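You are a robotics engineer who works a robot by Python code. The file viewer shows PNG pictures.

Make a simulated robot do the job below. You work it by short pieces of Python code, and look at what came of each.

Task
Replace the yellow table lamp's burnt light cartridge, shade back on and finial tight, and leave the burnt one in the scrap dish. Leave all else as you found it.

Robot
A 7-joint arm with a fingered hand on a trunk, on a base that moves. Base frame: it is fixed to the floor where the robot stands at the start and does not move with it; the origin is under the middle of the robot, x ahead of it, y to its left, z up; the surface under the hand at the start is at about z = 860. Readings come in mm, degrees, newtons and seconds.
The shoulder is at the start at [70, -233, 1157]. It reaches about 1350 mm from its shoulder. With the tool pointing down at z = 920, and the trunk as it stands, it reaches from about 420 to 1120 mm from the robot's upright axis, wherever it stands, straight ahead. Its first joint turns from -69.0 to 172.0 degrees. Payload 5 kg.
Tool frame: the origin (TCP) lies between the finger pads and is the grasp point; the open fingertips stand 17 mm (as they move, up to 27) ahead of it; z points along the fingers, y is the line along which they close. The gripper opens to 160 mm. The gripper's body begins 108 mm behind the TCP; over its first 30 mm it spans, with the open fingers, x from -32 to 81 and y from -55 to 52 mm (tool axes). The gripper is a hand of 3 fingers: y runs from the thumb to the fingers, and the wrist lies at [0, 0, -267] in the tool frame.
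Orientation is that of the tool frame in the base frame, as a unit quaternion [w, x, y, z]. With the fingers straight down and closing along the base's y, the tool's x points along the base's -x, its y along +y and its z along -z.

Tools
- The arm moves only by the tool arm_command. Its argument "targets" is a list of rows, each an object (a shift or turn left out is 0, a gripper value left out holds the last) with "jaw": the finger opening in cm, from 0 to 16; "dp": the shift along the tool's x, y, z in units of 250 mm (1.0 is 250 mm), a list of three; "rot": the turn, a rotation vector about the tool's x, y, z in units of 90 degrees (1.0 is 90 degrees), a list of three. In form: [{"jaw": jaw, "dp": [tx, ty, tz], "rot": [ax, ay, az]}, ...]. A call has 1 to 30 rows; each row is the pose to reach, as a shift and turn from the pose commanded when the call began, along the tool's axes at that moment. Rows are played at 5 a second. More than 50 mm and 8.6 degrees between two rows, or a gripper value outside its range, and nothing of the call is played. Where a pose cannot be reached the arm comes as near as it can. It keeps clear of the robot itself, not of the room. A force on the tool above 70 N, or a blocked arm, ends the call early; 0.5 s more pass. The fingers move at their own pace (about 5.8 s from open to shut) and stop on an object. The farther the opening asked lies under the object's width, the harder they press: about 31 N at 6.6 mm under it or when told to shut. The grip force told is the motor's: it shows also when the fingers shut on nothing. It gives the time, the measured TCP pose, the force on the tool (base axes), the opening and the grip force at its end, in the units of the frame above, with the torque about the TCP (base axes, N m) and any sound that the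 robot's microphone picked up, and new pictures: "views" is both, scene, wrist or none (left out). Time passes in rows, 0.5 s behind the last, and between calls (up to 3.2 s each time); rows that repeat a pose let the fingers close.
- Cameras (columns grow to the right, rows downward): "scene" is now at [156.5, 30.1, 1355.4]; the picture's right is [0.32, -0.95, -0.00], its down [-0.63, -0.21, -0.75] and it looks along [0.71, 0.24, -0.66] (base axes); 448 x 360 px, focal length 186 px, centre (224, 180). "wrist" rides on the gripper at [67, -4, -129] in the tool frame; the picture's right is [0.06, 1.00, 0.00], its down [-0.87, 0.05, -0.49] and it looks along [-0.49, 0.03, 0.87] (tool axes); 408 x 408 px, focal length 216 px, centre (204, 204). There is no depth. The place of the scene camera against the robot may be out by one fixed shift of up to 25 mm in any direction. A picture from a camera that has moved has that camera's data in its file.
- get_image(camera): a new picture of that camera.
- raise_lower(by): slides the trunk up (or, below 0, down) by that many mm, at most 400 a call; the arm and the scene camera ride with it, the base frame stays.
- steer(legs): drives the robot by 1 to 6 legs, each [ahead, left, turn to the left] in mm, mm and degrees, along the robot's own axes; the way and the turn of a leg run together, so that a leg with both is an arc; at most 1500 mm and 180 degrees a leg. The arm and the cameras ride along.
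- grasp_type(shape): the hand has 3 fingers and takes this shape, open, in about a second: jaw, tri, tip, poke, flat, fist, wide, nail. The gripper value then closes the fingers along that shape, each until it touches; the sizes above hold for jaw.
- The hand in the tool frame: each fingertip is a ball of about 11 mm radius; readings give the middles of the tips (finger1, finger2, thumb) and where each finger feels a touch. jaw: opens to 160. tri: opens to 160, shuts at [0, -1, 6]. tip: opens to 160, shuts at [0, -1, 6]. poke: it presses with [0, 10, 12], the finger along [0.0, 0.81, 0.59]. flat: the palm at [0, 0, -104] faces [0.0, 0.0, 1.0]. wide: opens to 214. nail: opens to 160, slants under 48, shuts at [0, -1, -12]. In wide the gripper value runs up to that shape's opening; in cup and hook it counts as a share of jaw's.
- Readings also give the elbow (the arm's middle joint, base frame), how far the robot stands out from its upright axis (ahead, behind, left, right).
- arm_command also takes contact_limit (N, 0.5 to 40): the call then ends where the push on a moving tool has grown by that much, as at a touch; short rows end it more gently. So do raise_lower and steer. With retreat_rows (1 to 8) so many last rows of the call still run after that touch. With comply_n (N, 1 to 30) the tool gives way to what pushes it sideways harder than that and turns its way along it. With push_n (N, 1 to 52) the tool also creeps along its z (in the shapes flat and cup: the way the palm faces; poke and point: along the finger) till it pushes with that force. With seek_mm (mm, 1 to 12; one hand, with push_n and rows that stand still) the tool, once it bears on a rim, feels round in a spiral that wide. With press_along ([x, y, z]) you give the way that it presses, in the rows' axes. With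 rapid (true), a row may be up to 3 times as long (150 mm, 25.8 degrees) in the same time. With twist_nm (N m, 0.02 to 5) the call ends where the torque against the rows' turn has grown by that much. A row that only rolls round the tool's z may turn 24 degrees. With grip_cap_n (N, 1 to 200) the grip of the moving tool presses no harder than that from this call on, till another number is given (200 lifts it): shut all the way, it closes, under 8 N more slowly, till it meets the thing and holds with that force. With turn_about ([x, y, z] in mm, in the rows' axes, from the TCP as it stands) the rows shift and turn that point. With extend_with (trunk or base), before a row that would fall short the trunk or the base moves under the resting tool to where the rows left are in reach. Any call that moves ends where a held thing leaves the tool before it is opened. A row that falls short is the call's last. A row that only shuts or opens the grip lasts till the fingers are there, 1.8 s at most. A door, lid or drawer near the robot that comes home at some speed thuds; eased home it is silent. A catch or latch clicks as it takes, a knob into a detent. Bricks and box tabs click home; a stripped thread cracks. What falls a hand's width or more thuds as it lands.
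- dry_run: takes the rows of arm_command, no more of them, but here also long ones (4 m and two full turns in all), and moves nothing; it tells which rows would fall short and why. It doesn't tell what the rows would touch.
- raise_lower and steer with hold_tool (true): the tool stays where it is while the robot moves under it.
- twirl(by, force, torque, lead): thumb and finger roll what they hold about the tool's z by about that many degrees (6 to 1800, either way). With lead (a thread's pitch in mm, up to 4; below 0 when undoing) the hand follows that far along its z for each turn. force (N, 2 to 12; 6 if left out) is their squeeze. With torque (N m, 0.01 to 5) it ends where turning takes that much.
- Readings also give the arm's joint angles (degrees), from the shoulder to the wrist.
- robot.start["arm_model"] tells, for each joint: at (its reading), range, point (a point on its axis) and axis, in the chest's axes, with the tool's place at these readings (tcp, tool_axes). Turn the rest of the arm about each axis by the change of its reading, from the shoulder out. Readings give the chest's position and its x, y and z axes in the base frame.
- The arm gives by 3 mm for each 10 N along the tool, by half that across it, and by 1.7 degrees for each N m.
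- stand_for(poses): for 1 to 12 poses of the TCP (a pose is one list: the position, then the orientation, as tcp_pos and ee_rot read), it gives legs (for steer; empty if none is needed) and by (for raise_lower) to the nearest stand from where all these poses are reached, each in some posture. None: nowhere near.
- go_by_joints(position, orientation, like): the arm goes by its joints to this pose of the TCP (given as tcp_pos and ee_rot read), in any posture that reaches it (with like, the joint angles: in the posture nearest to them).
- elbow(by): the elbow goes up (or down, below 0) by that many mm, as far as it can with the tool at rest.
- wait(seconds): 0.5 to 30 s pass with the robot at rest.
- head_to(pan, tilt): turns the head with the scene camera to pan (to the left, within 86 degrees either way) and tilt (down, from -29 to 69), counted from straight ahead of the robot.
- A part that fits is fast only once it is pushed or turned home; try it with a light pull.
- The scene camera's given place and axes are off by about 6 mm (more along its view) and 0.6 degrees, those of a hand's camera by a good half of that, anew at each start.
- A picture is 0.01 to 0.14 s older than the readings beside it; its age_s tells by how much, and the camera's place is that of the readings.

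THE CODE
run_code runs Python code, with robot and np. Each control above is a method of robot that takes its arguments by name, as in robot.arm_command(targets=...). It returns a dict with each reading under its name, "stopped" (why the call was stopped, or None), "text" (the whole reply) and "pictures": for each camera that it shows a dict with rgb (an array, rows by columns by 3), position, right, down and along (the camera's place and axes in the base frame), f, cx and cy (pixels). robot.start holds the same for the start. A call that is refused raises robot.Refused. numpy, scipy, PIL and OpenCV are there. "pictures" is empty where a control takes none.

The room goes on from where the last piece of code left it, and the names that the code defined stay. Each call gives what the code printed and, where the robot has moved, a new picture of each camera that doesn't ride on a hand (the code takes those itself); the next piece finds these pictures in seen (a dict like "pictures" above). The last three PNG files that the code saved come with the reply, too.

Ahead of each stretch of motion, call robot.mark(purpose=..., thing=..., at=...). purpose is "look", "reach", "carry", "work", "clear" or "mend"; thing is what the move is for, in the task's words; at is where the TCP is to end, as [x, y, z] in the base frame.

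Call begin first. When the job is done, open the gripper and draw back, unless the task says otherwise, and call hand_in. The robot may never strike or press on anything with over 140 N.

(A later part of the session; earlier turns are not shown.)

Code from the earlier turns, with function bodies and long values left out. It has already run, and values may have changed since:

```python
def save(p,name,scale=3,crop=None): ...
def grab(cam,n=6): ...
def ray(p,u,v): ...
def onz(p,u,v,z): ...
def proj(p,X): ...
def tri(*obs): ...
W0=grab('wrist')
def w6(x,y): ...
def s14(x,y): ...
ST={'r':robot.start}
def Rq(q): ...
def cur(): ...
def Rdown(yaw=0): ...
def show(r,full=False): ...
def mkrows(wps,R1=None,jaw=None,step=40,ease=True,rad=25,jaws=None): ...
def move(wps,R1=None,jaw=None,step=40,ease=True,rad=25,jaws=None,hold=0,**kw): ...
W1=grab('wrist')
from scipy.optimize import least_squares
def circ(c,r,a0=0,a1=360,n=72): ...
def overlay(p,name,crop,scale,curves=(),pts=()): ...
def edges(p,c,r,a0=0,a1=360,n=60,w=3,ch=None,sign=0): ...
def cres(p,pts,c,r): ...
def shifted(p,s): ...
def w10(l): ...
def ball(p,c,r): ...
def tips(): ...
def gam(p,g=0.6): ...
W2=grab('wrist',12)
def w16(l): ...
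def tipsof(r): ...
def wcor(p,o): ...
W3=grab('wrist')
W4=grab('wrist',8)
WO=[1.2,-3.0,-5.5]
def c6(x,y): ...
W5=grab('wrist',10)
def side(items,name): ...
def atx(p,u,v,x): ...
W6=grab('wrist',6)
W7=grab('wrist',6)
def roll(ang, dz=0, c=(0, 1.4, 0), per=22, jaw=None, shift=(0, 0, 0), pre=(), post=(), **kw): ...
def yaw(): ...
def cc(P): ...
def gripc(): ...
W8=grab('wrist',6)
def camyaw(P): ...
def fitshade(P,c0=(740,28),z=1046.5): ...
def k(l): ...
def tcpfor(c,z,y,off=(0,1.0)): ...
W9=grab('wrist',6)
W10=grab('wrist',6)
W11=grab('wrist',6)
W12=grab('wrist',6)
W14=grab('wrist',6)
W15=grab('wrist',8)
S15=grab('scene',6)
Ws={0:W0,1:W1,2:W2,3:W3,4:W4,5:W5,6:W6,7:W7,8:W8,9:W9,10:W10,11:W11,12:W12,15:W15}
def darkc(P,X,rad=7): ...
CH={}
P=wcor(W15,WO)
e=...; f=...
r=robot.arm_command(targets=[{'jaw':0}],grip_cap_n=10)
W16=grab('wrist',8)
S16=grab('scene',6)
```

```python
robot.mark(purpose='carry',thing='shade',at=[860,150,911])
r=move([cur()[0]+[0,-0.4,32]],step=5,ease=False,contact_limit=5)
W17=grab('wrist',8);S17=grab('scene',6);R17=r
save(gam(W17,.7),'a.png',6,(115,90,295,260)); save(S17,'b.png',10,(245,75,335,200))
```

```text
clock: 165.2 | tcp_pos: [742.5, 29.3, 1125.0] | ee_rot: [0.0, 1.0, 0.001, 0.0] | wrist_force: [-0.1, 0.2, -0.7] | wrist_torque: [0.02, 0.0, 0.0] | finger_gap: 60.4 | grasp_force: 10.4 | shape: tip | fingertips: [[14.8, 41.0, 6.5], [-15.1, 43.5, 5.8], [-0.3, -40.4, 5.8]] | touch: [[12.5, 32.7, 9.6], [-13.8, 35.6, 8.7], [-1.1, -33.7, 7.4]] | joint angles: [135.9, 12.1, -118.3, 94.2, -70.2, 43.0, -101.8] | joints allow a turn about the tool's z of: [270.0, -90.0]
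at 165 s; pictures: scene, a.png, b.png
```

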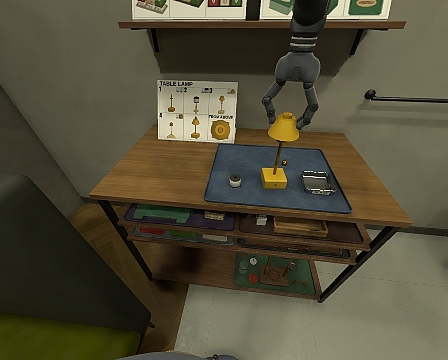

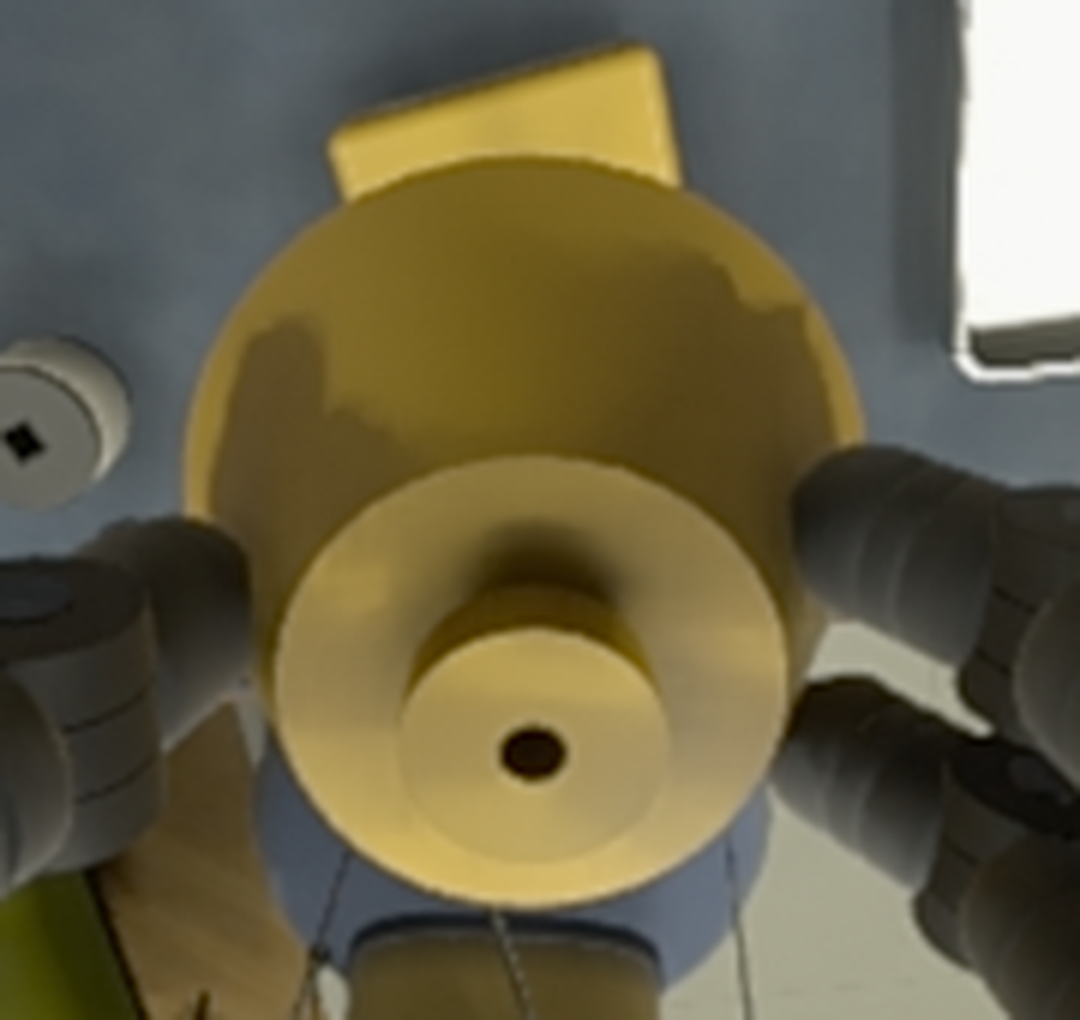

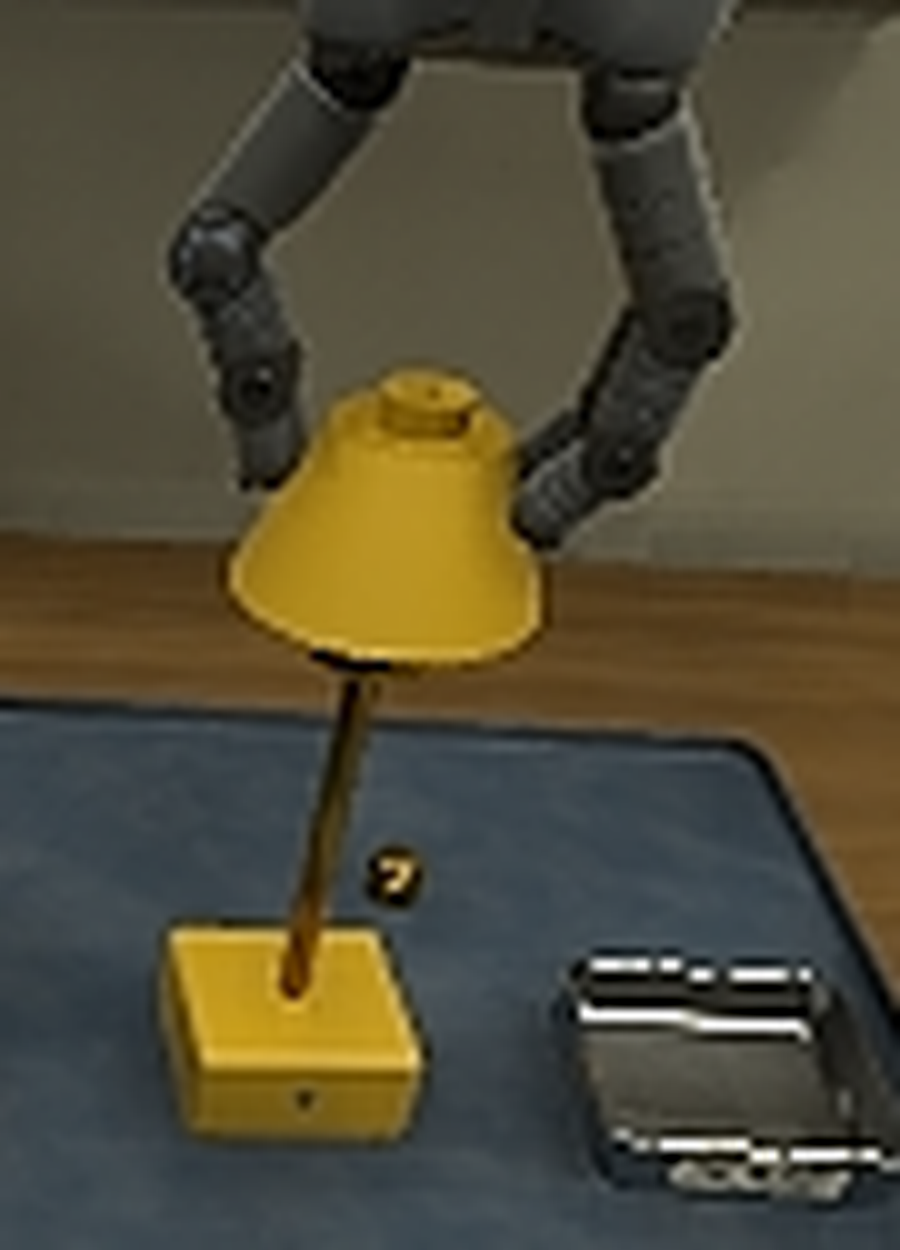

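```python
r=move([[742.8,29.6,1212],[858,150,1212],[858,150,925]],Rdown(180),step=45,rad=35)
r=move([[858,150,900]],step=4,ease=False,contact_limit=3)
W18=grab('wrist',8);S18=grab('scene',6);R18=r
save(gam(W18,.7),'a.png',2.5); save(gam(S18,.8),'b.png',9,(215,85,335,200))
```

```text
clock: 169.2 | tcp_pos: [860.9, 152.6, 925.0] | ee_rot: [-0.001, 1.0, -0.004, -0.002] | wrist_force: [-1.2, 1.1, -0.2] | wrist_torque: [0.0, -0.03, 0.0] | finger_gap: 60.4 | grasp_force: 9.8 | shape: tip | fingertips: [[15.0, 39.7, 5.8], [-15.1, 43.5, 5.8], [-0.3, -40.4, 5.8]] | touch: [[12.3, 33.1, 8.8], [-14.5, 35.5, 8.3], [-1.4, -33.0, 8.0]] | joint angles: [118.6, -3.4, -124.7, 73.6, -62.4, 37.1, -102.2] | joints allow a turn about the tool's z of: [280.0, -90.0]
clock: 171.0 | tcp_pos: [857.4, 151.0, 910.3] | ee_rot: [0.0, 1.0, -0.004, -0.002] | wrist_force: [-0.1, 0.4, 1.0] | wrist_torque: [-0.08, 0.0, -0.01] | finger_gap: 60.4 | grasp_force: 10.0 | shape: tip | fingertips: [[15.0, 39.7, 5.8], [-15.4, 42.0, 6.3], [0.3, -42.2, 5.8]] | touch: [[12.3, 33.3, 8.8], [-13.4, 33.6, 9.8], [-0.5, -32.9, 8.5]] | joint angles: [117.7, -3.2, -124.8, 74.3, -61.9, 35.9, -101.6] | joints allow a turn about the tool's z of: [280.0, -90.0] | stopped in row 6: the force on the tool changed by as much as was asked; the commanded pose now lies on the row's line, as far along as the tool got
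at 171 s; pictures: scene, a.png, b.png
```

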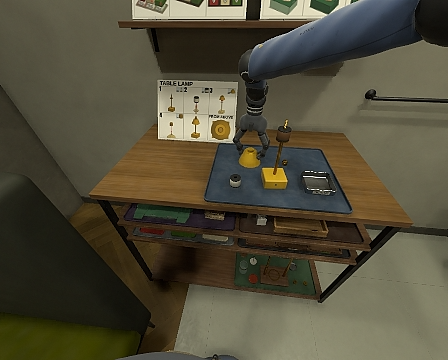

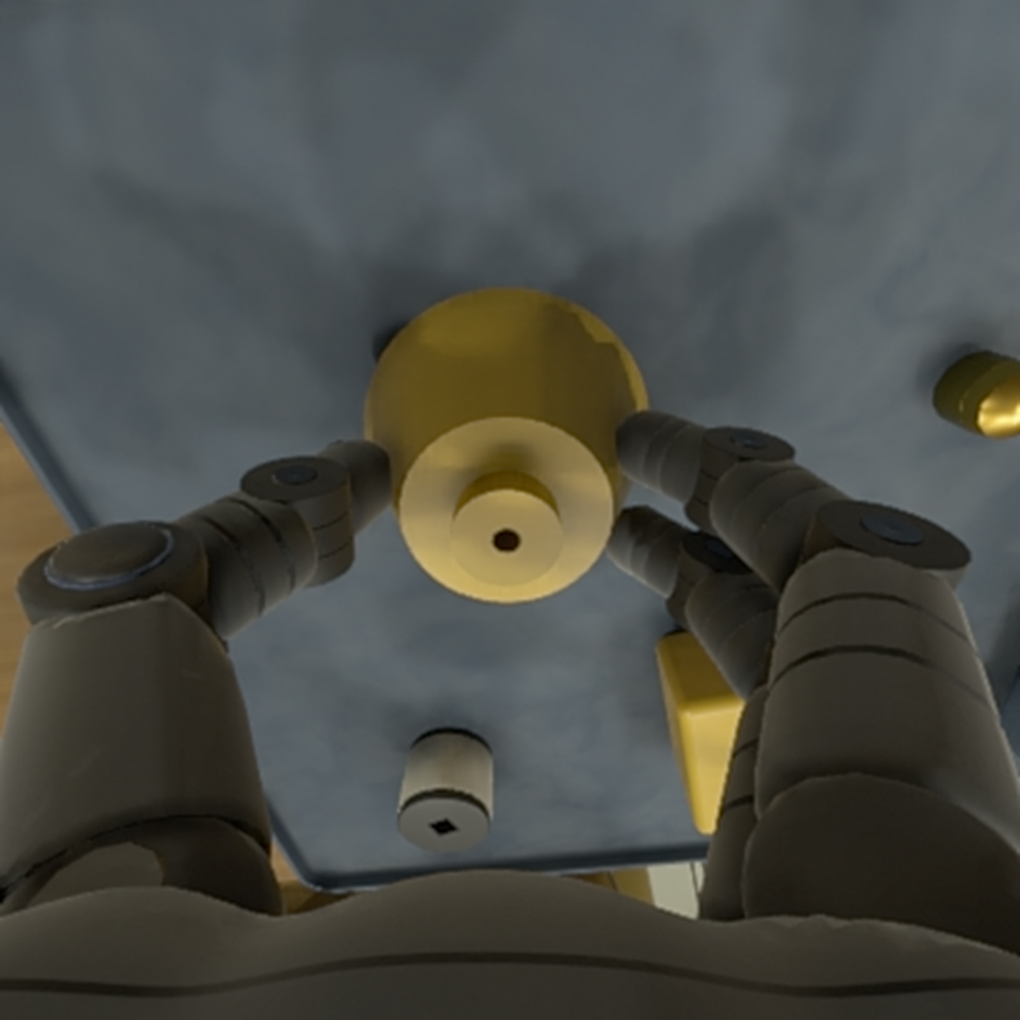

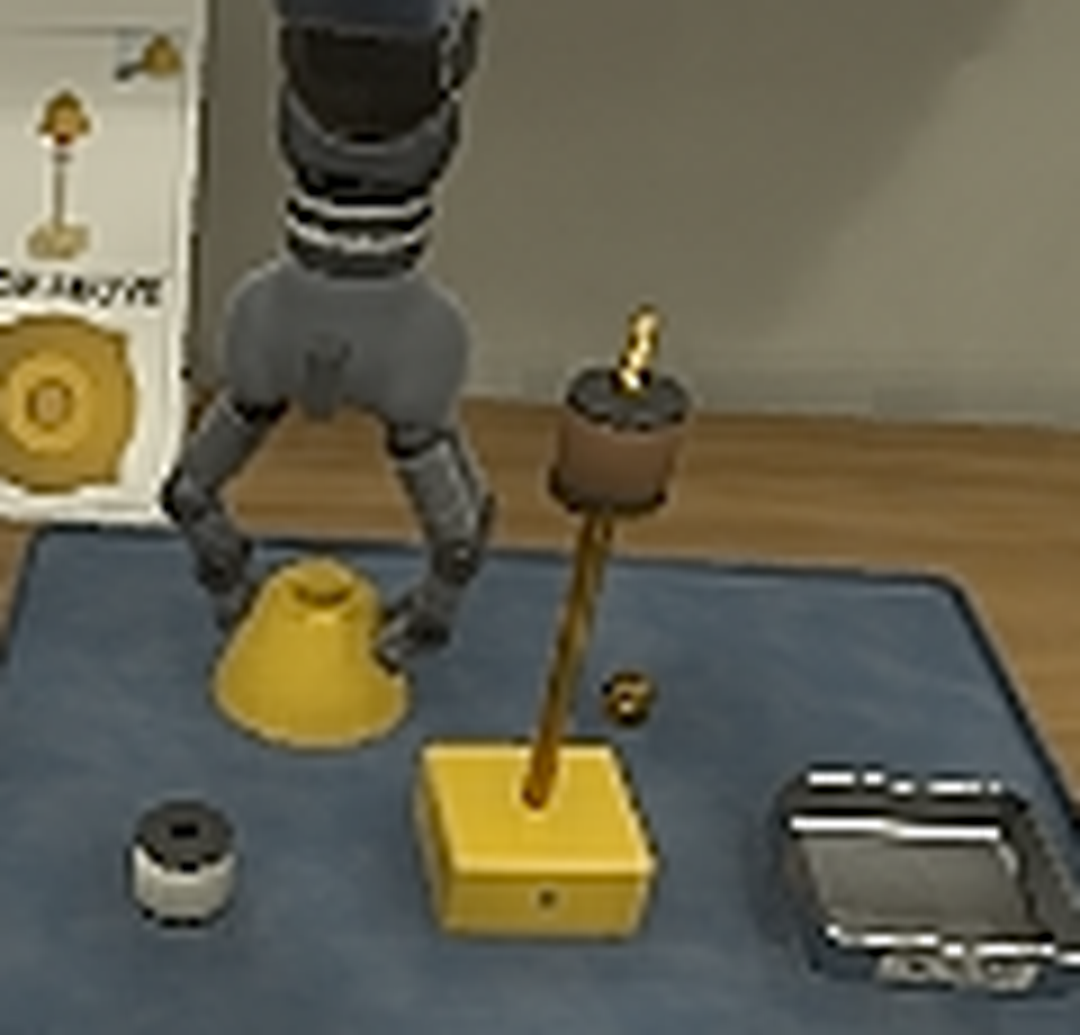

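```python
robot.mark(purpose='clear',thing='shade',at=[858,151,980])
show(robot.arm_command(targets=[{'jaw':7.4}]))
W19=grab('wrist',6);R19=ST['r']
robot.mark(purpose='reach',thing='burnt light cartridge',at=[743,30,1085])
r=move([[857.5,151,1165],[743,30,1152]],Rdown(180),step=45,rad=70)
W20=grab('wrist',8);S20=grab('scene',6);R20=r
save(gam(W20,.6),'a.png',14,(165,120,240,200)); save(gam(S20,.8),'b.png',9,(215,85,335,200))
```

```text
clock: 172.1 | tcp_pos: [857.3, 150.9, 909.9] | ee_rot: [-0.001, 1.0, -0.004, -0.002] | wrist_force: [0.0, 0.1, -0.6] | mean force: [-0.36, 0.21, 0.83] | wrist_torque: [-0.03, -0.02, 0.01] | finger_gap: 73.7 | grasp_force: 0.1 | shape: tip | fingertips: [[15.3, 47.0, 6.0], [-14.8, 47.6, 6.7], [0.0, -48.7, 5.6]] | joint angles: [117.7, -3.1, -124.7, 74.4, -61.8, 35.9, -101.6] | joints allow a turn about the tool's z of: [280.0, -90.0]
clock: 175.4 | tcp_pos: [743.3, 30.5, 1150.9] | ee_rot: [-0.002, 1.0, 0.001, 0.001] | wrist_force: [-0.1, 0.6, 0.0] | wrist_torque: [0.03, 0.01, 0.02] | finger_gap: 73.7 | grasp_force: 0.1 | shape: tip | fingertips: [[15.3, 47.0, 6.0], [-14.8, 47.6, 6.7], [0.0, -48.7, 5.6]] | joint angles: [137.8, 11.7, -118.6, 92.7, -71.0, 45.4, -103.4] | joints allow a turn about the tool's z of: [280.0, -80.0]
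at 175 s; pictures: scene, a.png, b.png
```

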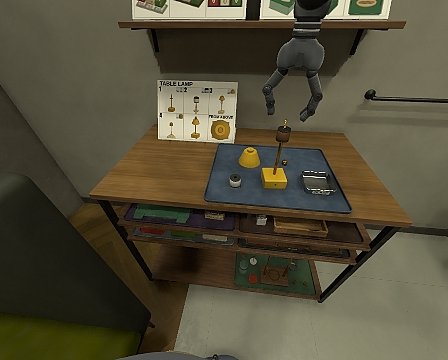

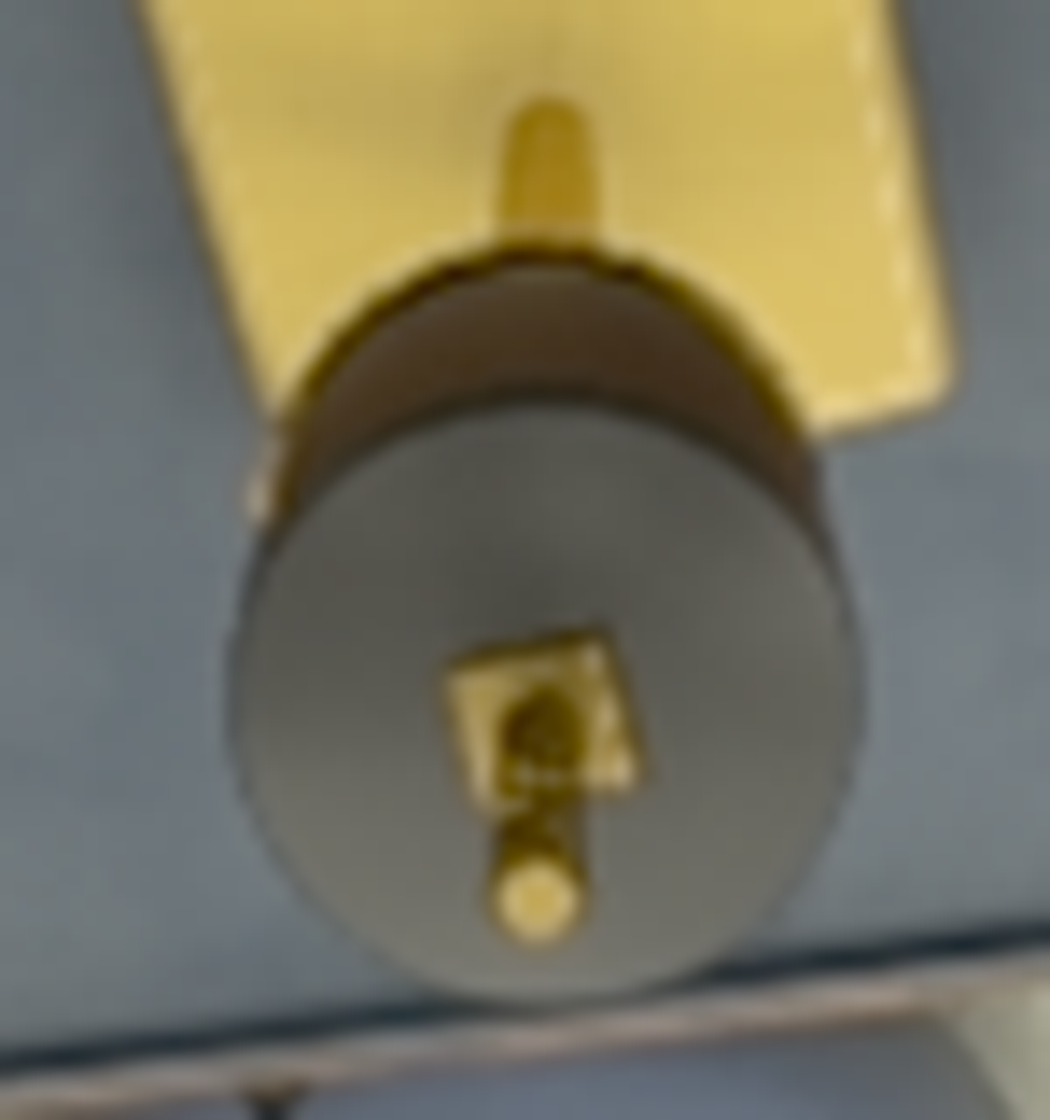

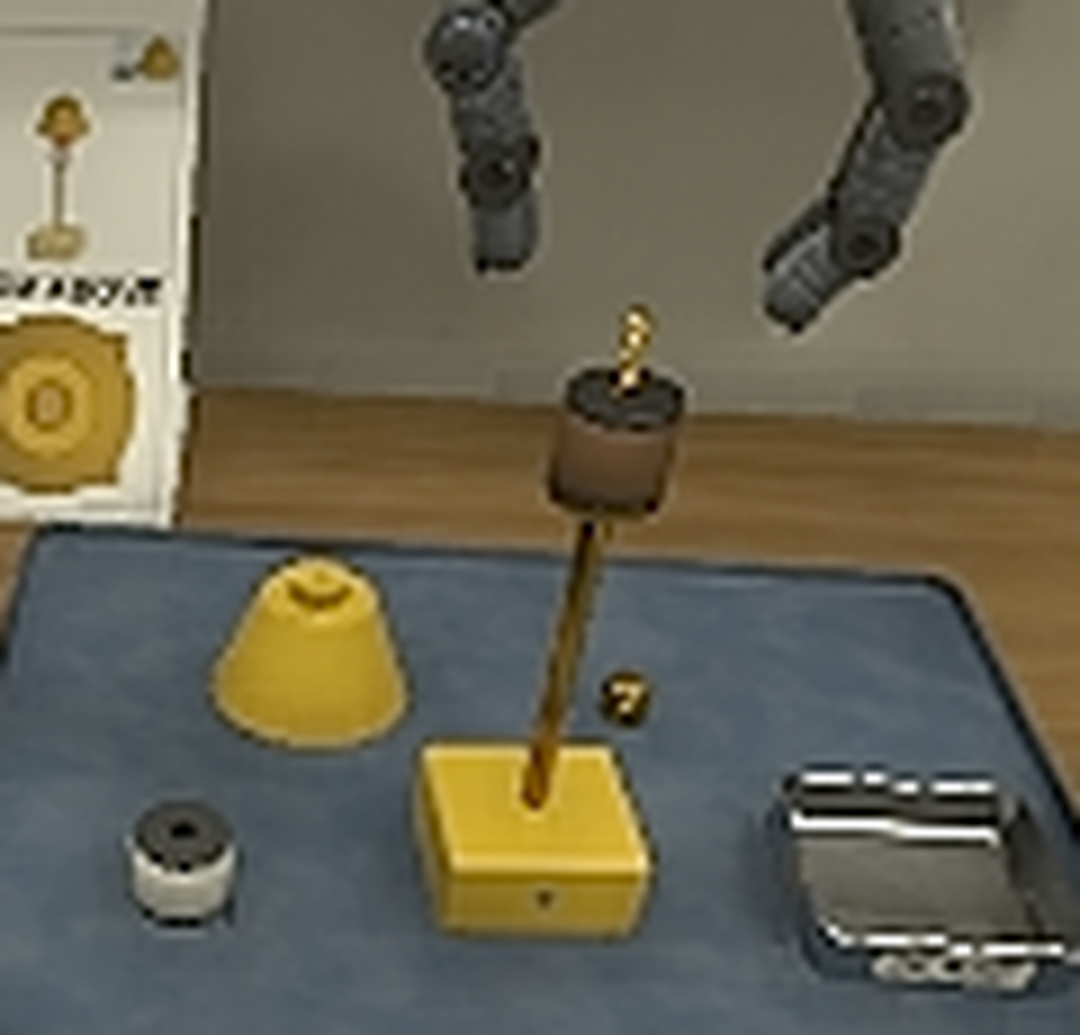

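```python
def fitcirc(P,c,r,z,a0=-180,a1=180,ws=(3,1.5),ch=None,sign=0,fixr=False):
    x=[c[0],c[1],r]
    for w in ws:
        e=edges(P,[x[0],x[1],z],x[2],a0,a1,w=w,ch=ch,sign=sign)
        f=least_squares(lambda x:cres(P,e,np.array([x[0],x[1],z]),x[2]),x,loss='cauchy',f_scale=.15); x=f.x
    return x,np.median(abs(f.fun)),e
P=wcor(W20,WO)
def k(l): return np.array(l)/14+[165,120]
e=k([(232,700),(270,555),(380,440),(545,400),(720,450),(825,560),(865,700),(800,890),(550,1005),(300,895)])
for z in (1092,1096,1100):
    f=least_squares(lambda x:cres(P,e,np.array([x[0],x[1],z]),x[2]),[744,30,21]);print(z,f.x)
print([onz(P,*q,1098) for q in k([(446,670),(605,636),(643,787),(480,818)])])
print(onz(P,*k((538,900)),1126))
print('stud tip',tri((wcor(W20,WO),*k((538,900))),(wcor(W15,WO),145+508/9,90+826/9),(wcor(W16,WO),115+537/6,90+832/6)))
print('new cart',tri((wcor(W18,WO),443/2.5,827/2.5),*[(wcor(Ws[i],WO),*CH[i]) for i in (4,5,6,7,15)]))
# base edge direction
P15=wcor(W15,WO); a=onz(P15,145+250/9,90+165/9,867);b=onz(P15,145+670/9,90+42/9,867);print(np.degrees(np.arctan2(*(b-a)[[1,0]]))+90)
a=onz(P,*k((137,0)),905);b=onz(P,*k((263,410)),905);print(np.degrees(np.arctan2(*(a-b)[[1,0]])))
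a=onz(P,*k((893,0)),905);b=onz(P,*k((955,350)),905);print(np.degrees(np.arctan2(*(a-b)[[1,0]])))
save(gam(W19,.7),'a.png',16,(150,285,210,350))
```

```text
1092 [743.42  28.68  21.42]
1096 [744.93  28.76  20.98]
1100 [746.45  28.83  20.53]
[array([ 748.55,   35.52, 1098.  ]), array([ 751.52,   25.43, 1098.  ]), array([ 741.34,   22.16, 1098.  ]), array([ 738.42,   32.77, 1098.  ])]
[ 745.29   29.12 1126.  ]
stud tip (array([ 744.18,   30.15, 1123.85]), [array([-1.32,  0.08]), array([ 0.15, -0.02]), array([ 1.66, -0.1 ])])
new cart (array([685.42, 170.5 , 901.71]), [array([-1.13,  0.53]), array([-0.16,  0.65]), array([ 0.21, -0.46]), array([0.62, 0.36]), array([-0.12, -0.56]), array([ 0.26, -0.2 ])])
18.48419618646838
18.298013027632702
17.41492564230051
at 175 s; pictures: a.png
```

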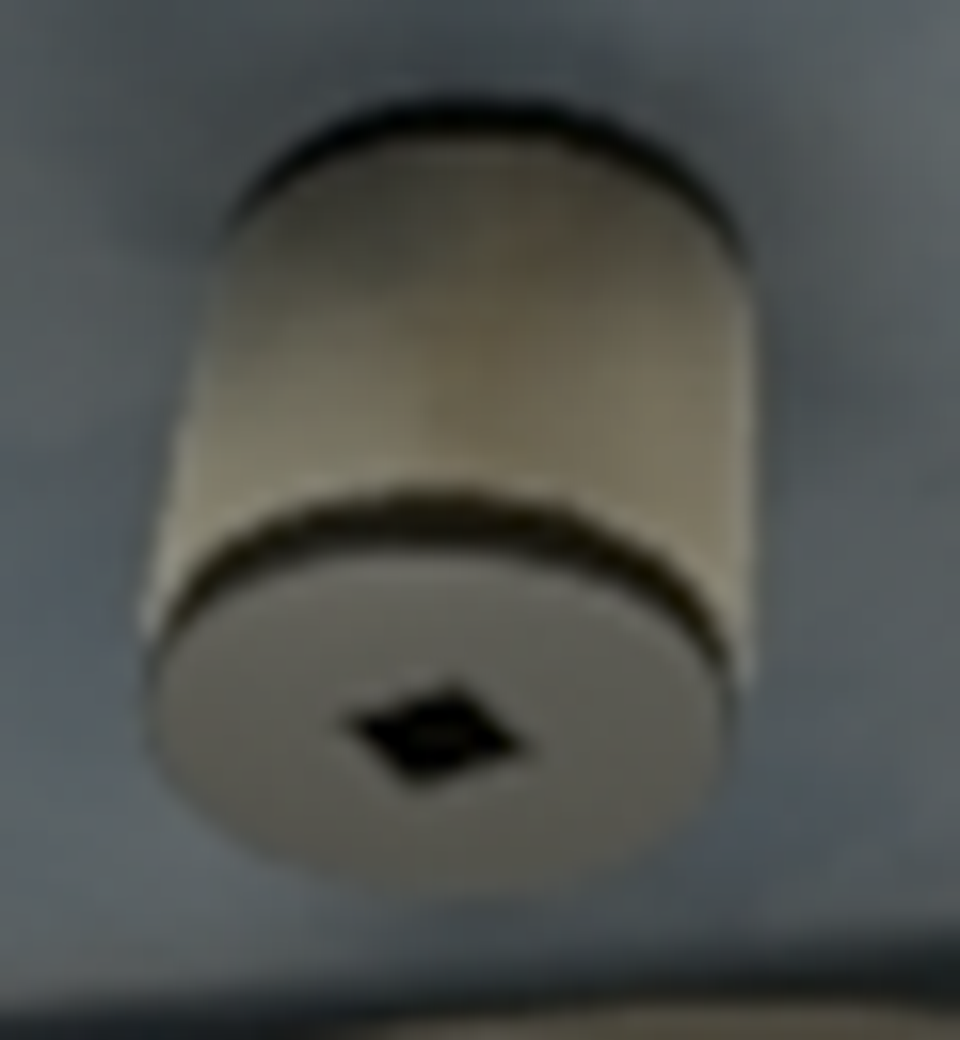

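```python
r=move([[744.0,29.8,1086]],Rdown(180),jaw=54,step=20)
W21=grab('wrist',8);R21=r
P=wcor(W21,WO); x,m,e=fitcirc(P,(744.5,29.5),21,1096,ws=(5,2,1.5)); p,R=cur(); print(x,m,R.inv().apply([x[0],x[1],1096]-p))
overlay(gam(P),'a.png',(150,140,260,250),9,[circ([x[0],x[1],1096],x[2])],e)
```

```text
clock: 176.9 | tcp_pos: [743.1, 28.8, 1087.2] | ee_rot: [0.001, 1.0, 0.001, 0.0] | wrist_force: [0.0, 0.1, -0.6] | wrist_torque: [-0.01, 0.01, 0.01] | finger_gap: 53.1 | grasp_force: 0.2 | shape: tip | fingertips: [[14.8, 36.8, 6.0], [-15.3, 38.1, 7.3], [-0.1, -39.2, 5.0]] | joint angles: [134.0, 12.6, -119.1, 96.3, -67.7, 40.2, -99.5] | joints allow a turn about the tool's z of: [270.0, -90.0]
[743.17  28.69  20.96] 0.22051480056075867 [ 0.07  0.13 -8.8 ]
at 177 s; pictures: scene, a.png
```

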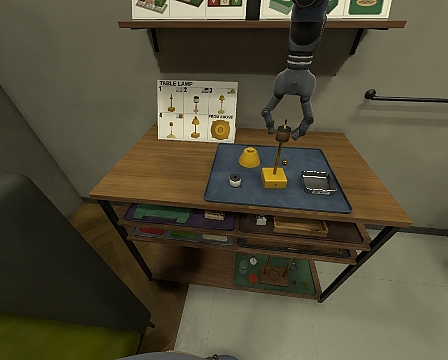

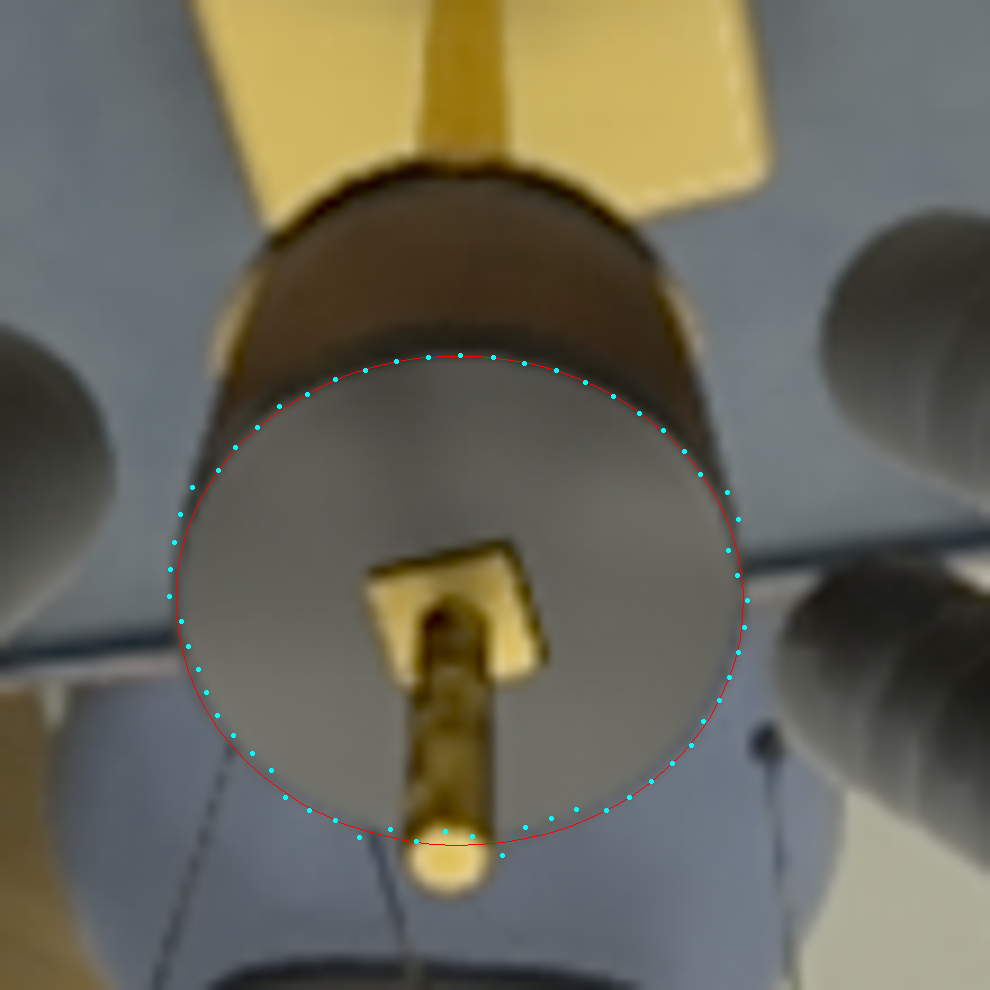

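```python
r=robot.arm_command(targets=[{'jaw':0}],grip_cap_n=14); show(r); gripc()
W22=grab('wrist',6);R22=r
robot.mark(purpose='carry',thing='burnt light cartridge',at=[780,-138,897])
r=move([cur()[0]+[0.3,0.3,84]],step=5,ease=False,contact_limit=7)
W23=grab('wrist',8);S23=grab('scene',6);R23=r
save(gam(W23,.6),'a.png',9,(150,140,260,250)); save(gam(S23,.8),'b.png',9,(225,65,345,200))
for P,cs in ((W4,[(683,208),(875,180),(845,362),(683,387)]),(W2,[(148,290),(314,263),(360,428),(220,450)])):
    q=np.array([onz(wcor(P,WO),c[0]/2.5,c[1]/2.5,890) for c in cs]); print(q,q.mean(0))
```

```text
clock: 178.6 | tcp_pos: [744.3, 29.6, 1087.2] | ee_rot: [0.001, 1.0, 0.001, 0.001] | wrist_force: [0.3, -0.7, -0.3] | mean force: [0.17, 0.18, 0.41] | wrist_torque: [-0.01, 0.01, -0.01] | finger_gap: 33.0 | grasp_force: 10.4 | shape: tip | fingertips: [[15.1, 25.1, 5.8], [-15.4, 26.3, 5.3], [-0.3, -30.4, 5.1]] | touch: [[9.7, 18.1, 6.2], [-11.5, 19.4, 6.1], [0.6, -19.4, 5.4]] | joint angles: [134.0, 12.6, -119.0, 96.4, -67.7, 40.2, -99.5] | joints allow a turn about the tool's z of: [270.0, -90.0]
grip centre tool [-1.17 -0.27] R 30.14 base [ 743.14   29.86 1081.2 ] yaw -179.9
clock: 182.3 | tcp_pos: [744.1, 28.3, 1171.1] | ee_rot: [0.001, 1.0, 0.001, 0.001] | wrist_force: [0.0, 0.0, -0.4] | wrist_torque: [0.0, 0.01, 0.03] | finger_gap: 32.0 | grasp_force: 13.8 | shape: tip | fingertips: [[15.2, 23.8, 5.9], [-15.2, 25.6, 7.2], [-0.5, -29.2, 5.0]] | touch: [[9.6, 17.0, 6.1], [-10.7, 19.9, 7.6], [0.0, -20.2, 5.2]] | joint angles: [139.1, 11.1, -119.1, 91.2, -72.3, 47.2, -105.3] | joints allow a turn about the tool's z of: [280.0, -80.0]
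[[ 822.88  -69.75  890.  ]
 [ 844.6  -178.97  890.  ]
 [ 739.95 -199.87  890.  ]
 [ 715.59  -93.66  890.  ]] [ 780.75 -135.56  890.  ]
[[ 734.22 -202.86  890.  ]
 [ 712.13  -96.67  890.  ]
 [ 818.68  -76.43  890.  ]
 [ 841.99 -179.58  890.  ]] [ 776.76 -138.88  890.  ]
at 182 s; pictures: scene, a.png, b.png
```

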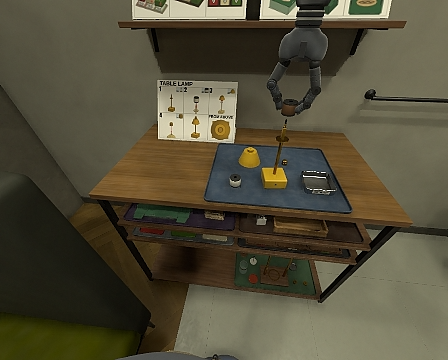

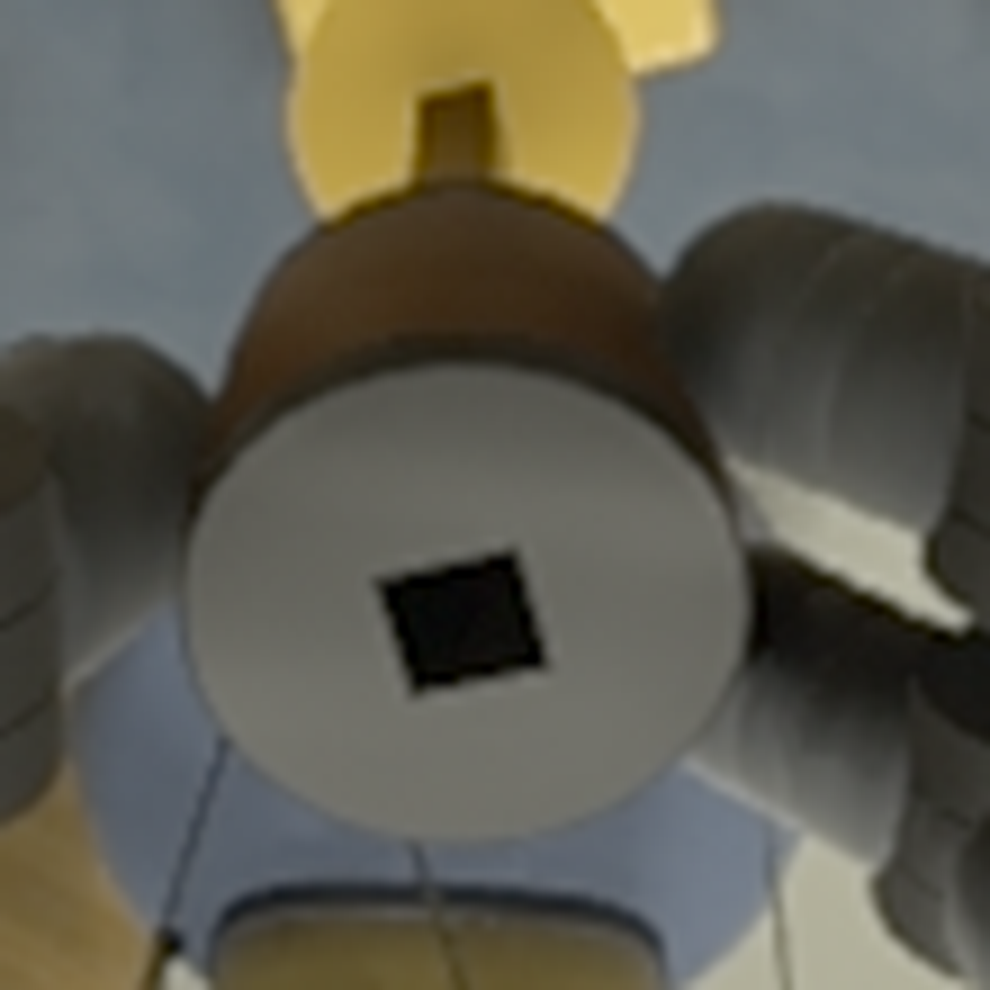

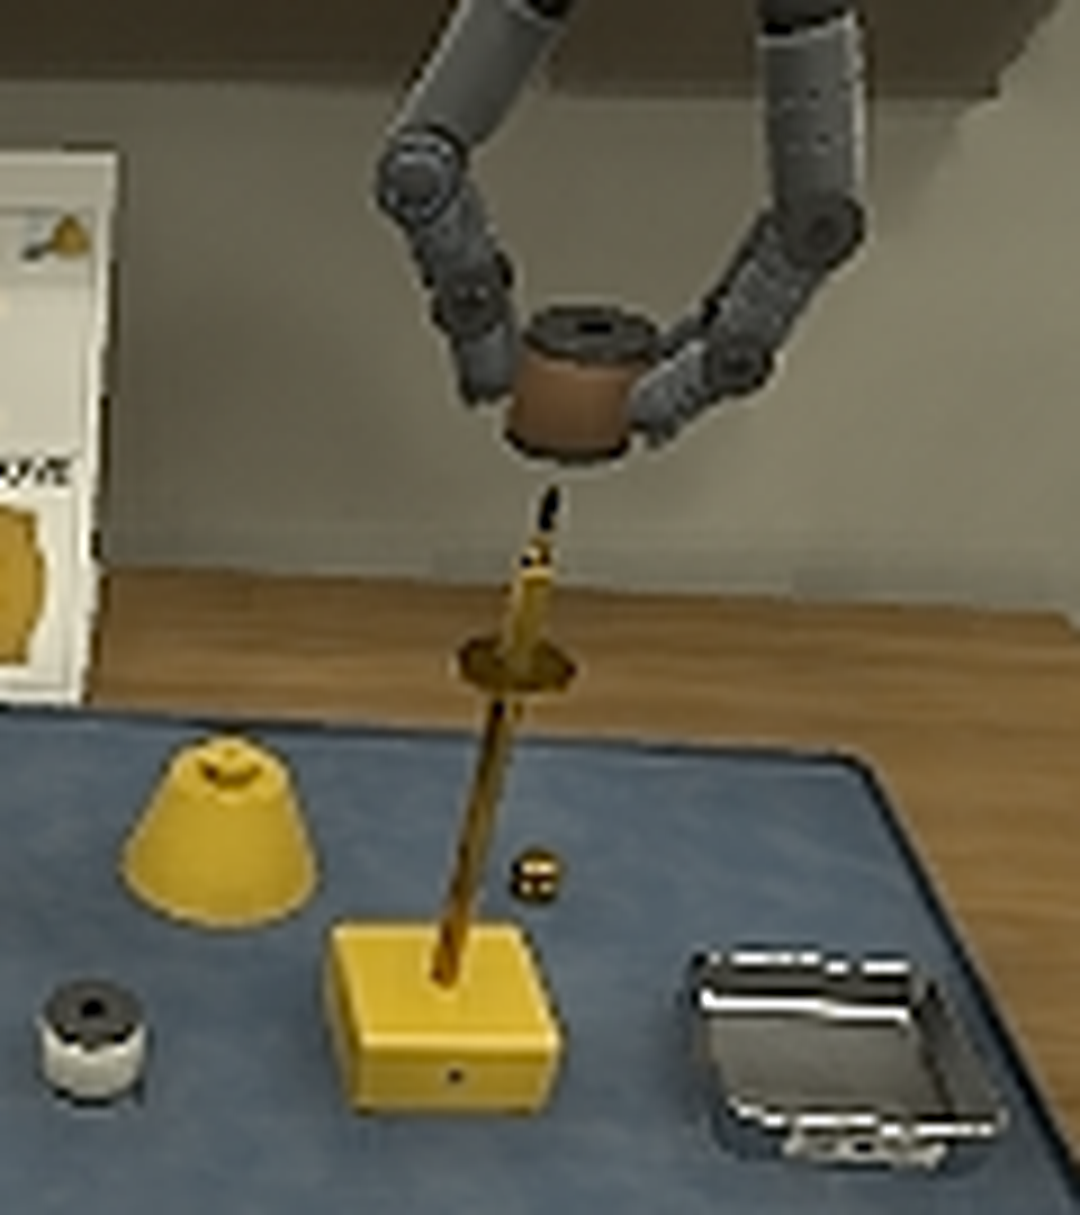

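```python
r=move([[779,-137,1175],[779,-137,912]],Rdown(180),step=45,rad=70)
r=move([[779,-137,885]],step=4,ease=False,contact_limit=3)
W24=grab('wrist',6);S24=grab('scene',6);R24=r
save(gam(W24,.7),'a.png',2.5); save(gam(S24,.8),'b.png',9,(235,85,355,205))
# yaw of the new cartridge's square hole
def fitsq(P,c,z,a0,s0=10.5):
    g=np.asarray(P['rgb'],float).mean(2); 
    q=proj(P,[c[0],c[1],z]); rr=int(np.ceil(np.abs(proj(P,circ([c[0],c[1],z],13))-q).max()))
    yy,xx=np.mgrid[int(q[1])-rr:int(q[1])+rr+1,int(q[0])-rr:int(q[0])+rr+1]
    X=np.array([onz(P,u+.5,v+.5,z)[:2] for u,v in zip(xx.ravel(),yy.ravel())]); m=np.linalg.norm(X-np.array(c[:2]),axis=1)<13; X=X[m]; I=g[yy,xx].ravel()[m]
    def res(x):
        a=np.radians(x[2]); d=X-x[:2]; u=d@[np.cos(a),np.sin(a)]; v=d@[-np.sin(a),np.cos(a)]
        s=1/(1+np.exp(np.clip((abs(u)-x[3]/2)/x[4],-30,30)))/(1+np.exp(np.clip((abs(v)-x[3]/2)/x[4],-30,30)))
        return (x[5]+d@x[7:9])*(1-s)+x[6]*s-I
    f=least_squares(res,[c[0],c[1],a0,s0,.6,np.median(I),0,0,0]); return f.x[:5],np.std(f.fun)
for nm,P in (('1',W1),('2',W2),('4',W4),('12',W12),('15',W15),('17',W17),('19',W19),('21',W21)):
    print(nm,fitsq(wcor(P,WO),(684,170),902,35))
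print('old',fitsq(wcor(W23,WO),(743.5,28),1180,18))
```

```text
clock: 185.5 | tcp_pos: [779.9, -136.9, 912.0] | ee_rot: [0.001, 1.0, 0.001, 0.0] | wrist_force: [-0.6, -0.3, -1.1] | wrist_torque: [0.01, -0.03, 0.01] | finger_gap: 32.0 | grasp_force: 14.3 | shape: tip | fingertips: [[15.2, 23.8, 5.9], [-15.2, 25.6, 7.2], [-0.5, -29.2, 5.0]] | touch: [[10.9, 17.6, 5.8], [-11.1, 18.9, 6.2], [0.1, -20.1, 5.4]] | joint angles: [123.3, 25.9, -126.2, 102.3, -64.2, 24.4, -107.6] | joints allow a turn about the tool's z of: [280.0, -70.0]
clock: 187.2 | tcp_pos: [778.5, -139.0, 894.8] | ee_rot: [0.001, 1.0, 0.001, 0.0] | wrist_force: [0.1, -0.2, 0.6] | wrist_torque: [0.05, 0.02, 0.02] | finger_gap: 32.0 | grasp_force: 13.8 | shape: tip | fingertips: [[15.2, 23.8, 5.9], [-15.2, 25.6, 7.2], [-0.5, -29.2, 5.0]] | touch: [[10.2, 18.1, 6.2], [-10.9, 18.6, 6.2], [1.2, -20.2, 5.0]] | joint angles: [122.1, 26.0, -126.3, 102.6, -63.6, 23.0, -107.3] | joints allow a turn about the tool's z of: [280.0, -70.0] | stopped in row 6: the force on the tool changed by as much as was asked; the commanded pose now lies on the row's line, as far along as the tool got
1 (array([682.02, 167.09,  31.22,   9.7 ,   0.52]), np.float64(2.1845059812537677))
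2 (array([682.7 , 168.1 ,  32.46,   9.94,   0.46]), np.float64(2.404529697993259))
4 (array([686.72, 169.94,  31.78,   9.57,   0.57]), np.float64(2.12575169656455))
12 (array([684.01, 171.89,  33.36,   9.83,   0.45]), np.float64(1.8832992007157936))
15 (array([685.04, 170.9 ,  30.9 ,   9.6 ,   0.62]), np.float64(2.4336689706365293))
17 (array([685.76, 169.88,  31.38,   9.55,   0.58]), np.float64(2.0878863246446278))
19 (array([686.74, 168.88,  31.65,   9.76,   0.52]), np.float64(1.7609507081609566))
21 (array([684.86, 169.92,  31.03,   9.7 ,   0.52]), np.float64(1.9558970153743773))
old (array([743.91,  29.4 ,  17.86,  10.67,   0.24]), np.float64(2.5163126370843))
at 187 s; pictures: scene, a.png, b.png
```

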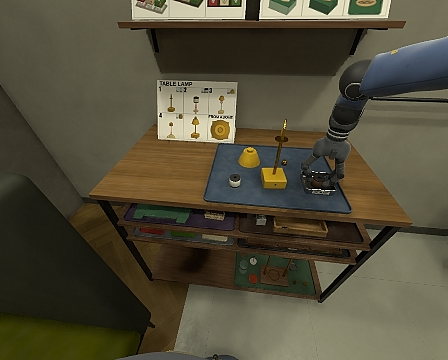

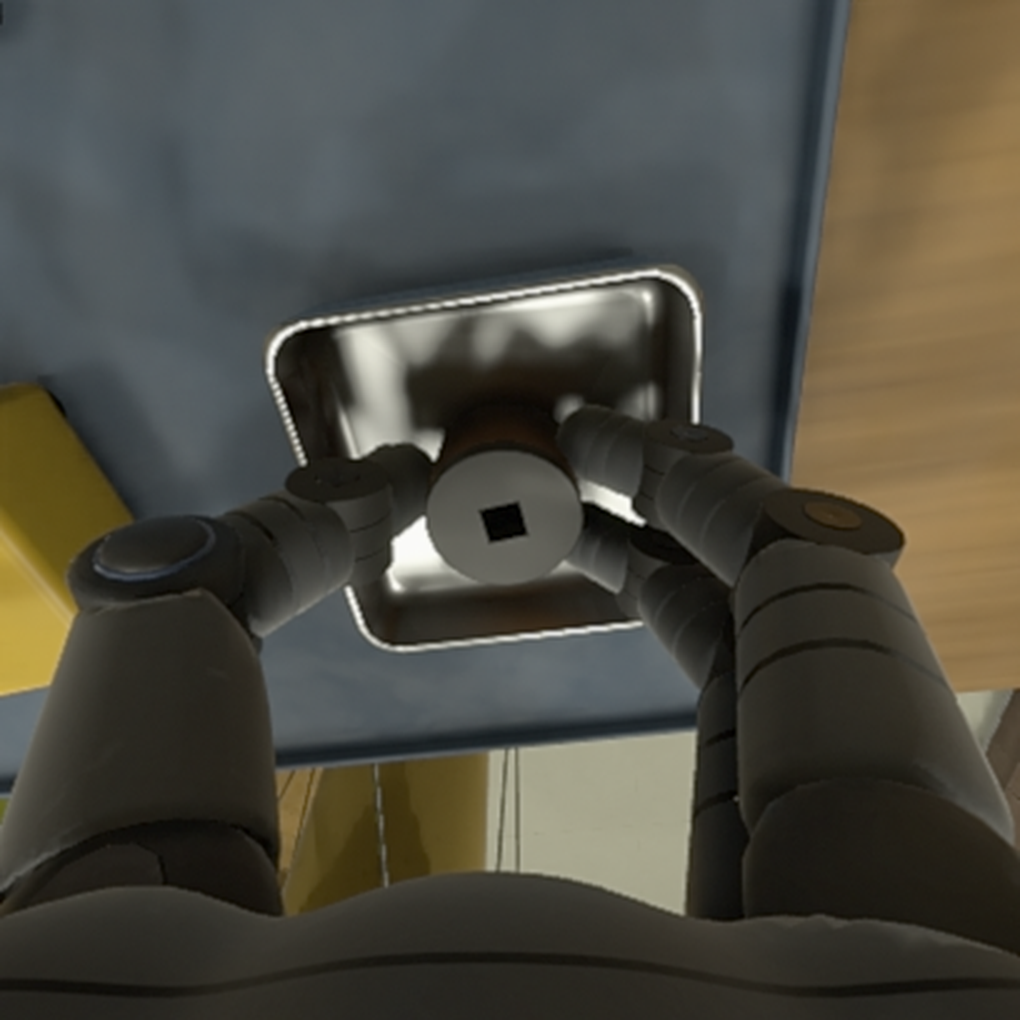

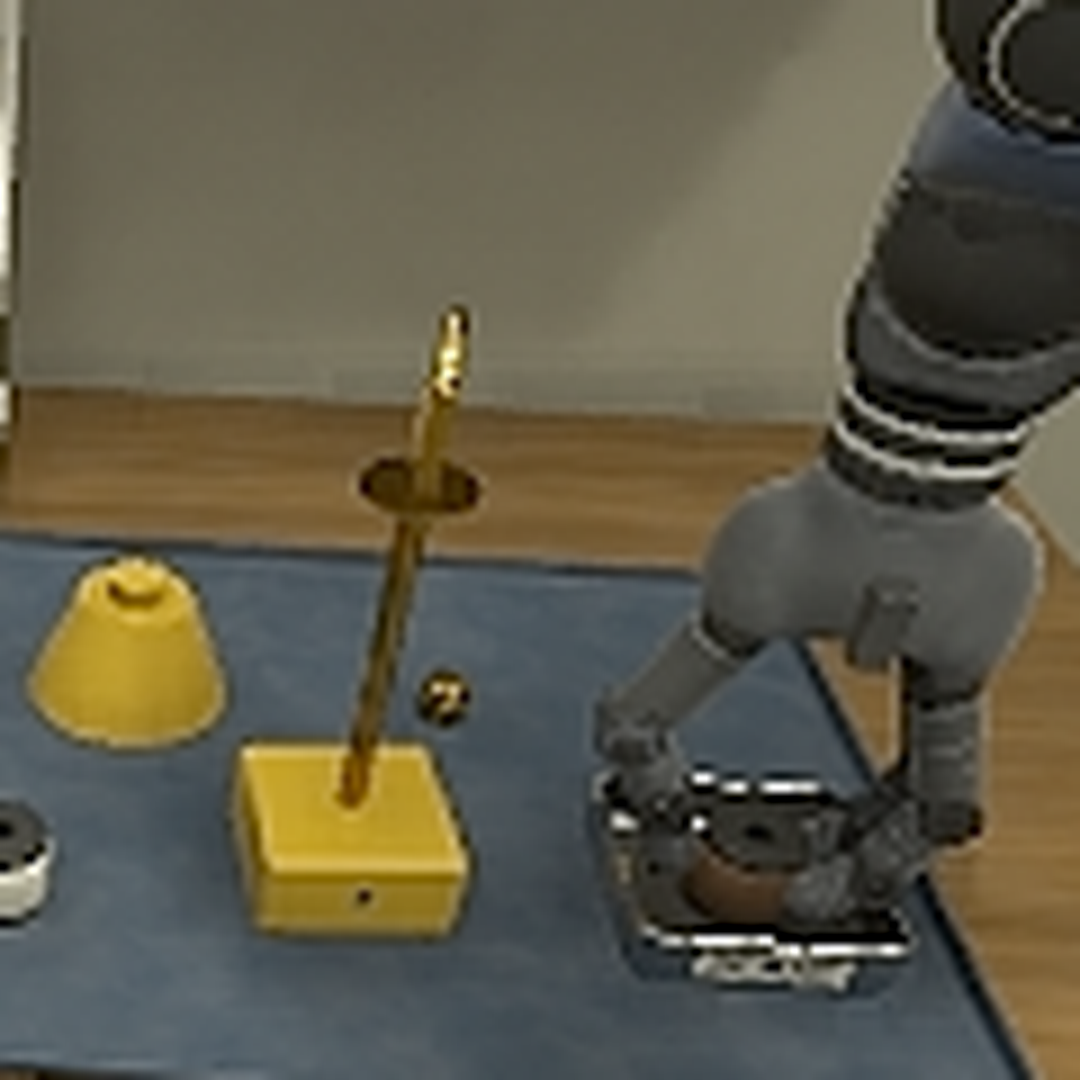

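```python
robot.mark(purpose='clear',thing='burnt light cartridge',at=[779,-139,960])
show(robot.arm_command(targets=[{'jaw':4.6}]))
robot.mark(purpose='reach',thing='new light cartridge',at=[684.5,169.5,892])
wp=[[778.5,-139,990],[595,-85,990],[600,140,985],[684.5,169.5,945]]
print(robot.dry_run(targets=mkrows(wp,Rdown(193.7),step=45,rad=70))['text'])
r=move(wp,Rdown(193.7),step=45,rad=70,jaw=56,jaws=0.25)
W25=grab('wrist',8);S25=grab('scene',6);R25=r
P=wcor(W25,WO); x,m=fitsq(P,(685,169.5),901.5,32); p,R=cur(); print(x,m,R.inv().apply([x[0],x[1],901.5]-p)); print(fitcirc(P,x[:2],21,901.5,-70,100,sign=-1)[:2])
save(gam(W25,.7),'a.png',2.5); save(gam(S25,.8),'b.png',8,(205,85,355,205))
```

```text
clock: 188.4 | tcp_pos: [778.2, -136.5, 894.8] | ee_rot: [0.001, 1.0, 0.001, 0.001] | wrist_force: [-1.0, 0.3, 0.8] | mean force: [0.0, -0.09, 0.17] | wrist_torque: [0.02, 0.0, -0.01] | finger_gap: 45.9 | grasp_force: 0.1 | shape: tip | fingertips: [[15.5, 33.6, 5.8], [-15.0, 35.2, 6.7], [-0.3, -34.9, 4.0]] | joint angles: [122.0, 25.9, -126.3, 102.6, -63.5, 22.9, -107.2] | joints allow a turn about the tool's z of: [280.0, -70.0]
every row is in reach
fingertips at the last pose, as now bent (base frame): [[708.0, 140.0, 939.0], [679.0, 132.0, 938.0], [678.0, 203.0, 940.0]]
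clock: 192.5 | tcp_pos: [684.8, 169.5, 943.7] | ee_rot: [0.0, 0.993, 0.117, -0.002] | wrist_force: [0.1, -0.6, 0.6] | wrist_torque: [0.04, -0.01, -0.02] | finger_gap: 55.5 | grasp_force: 0.0 | shape: tip | fingertips: [[14.8, 38.3, 5.6], [-14.9, 39.0, 6.5], [-0.4, -39.8, 4.2]] | joint angles: [123.5, 2.2, -114.9, 98.9, -61.8, 29.6, -96.8] | joints allow a turn about the tool's z of: [270.0, -90.0]
[682.92 171.3   31.83  10.4    0.29] 1.9510697747111703 [-1.25 -2.16 42.21]
(array([683.92, 171.58,  19.37]), np.float64(0.10292720476924089))
at 193 s; pictures: scene, a.png, b.png
```

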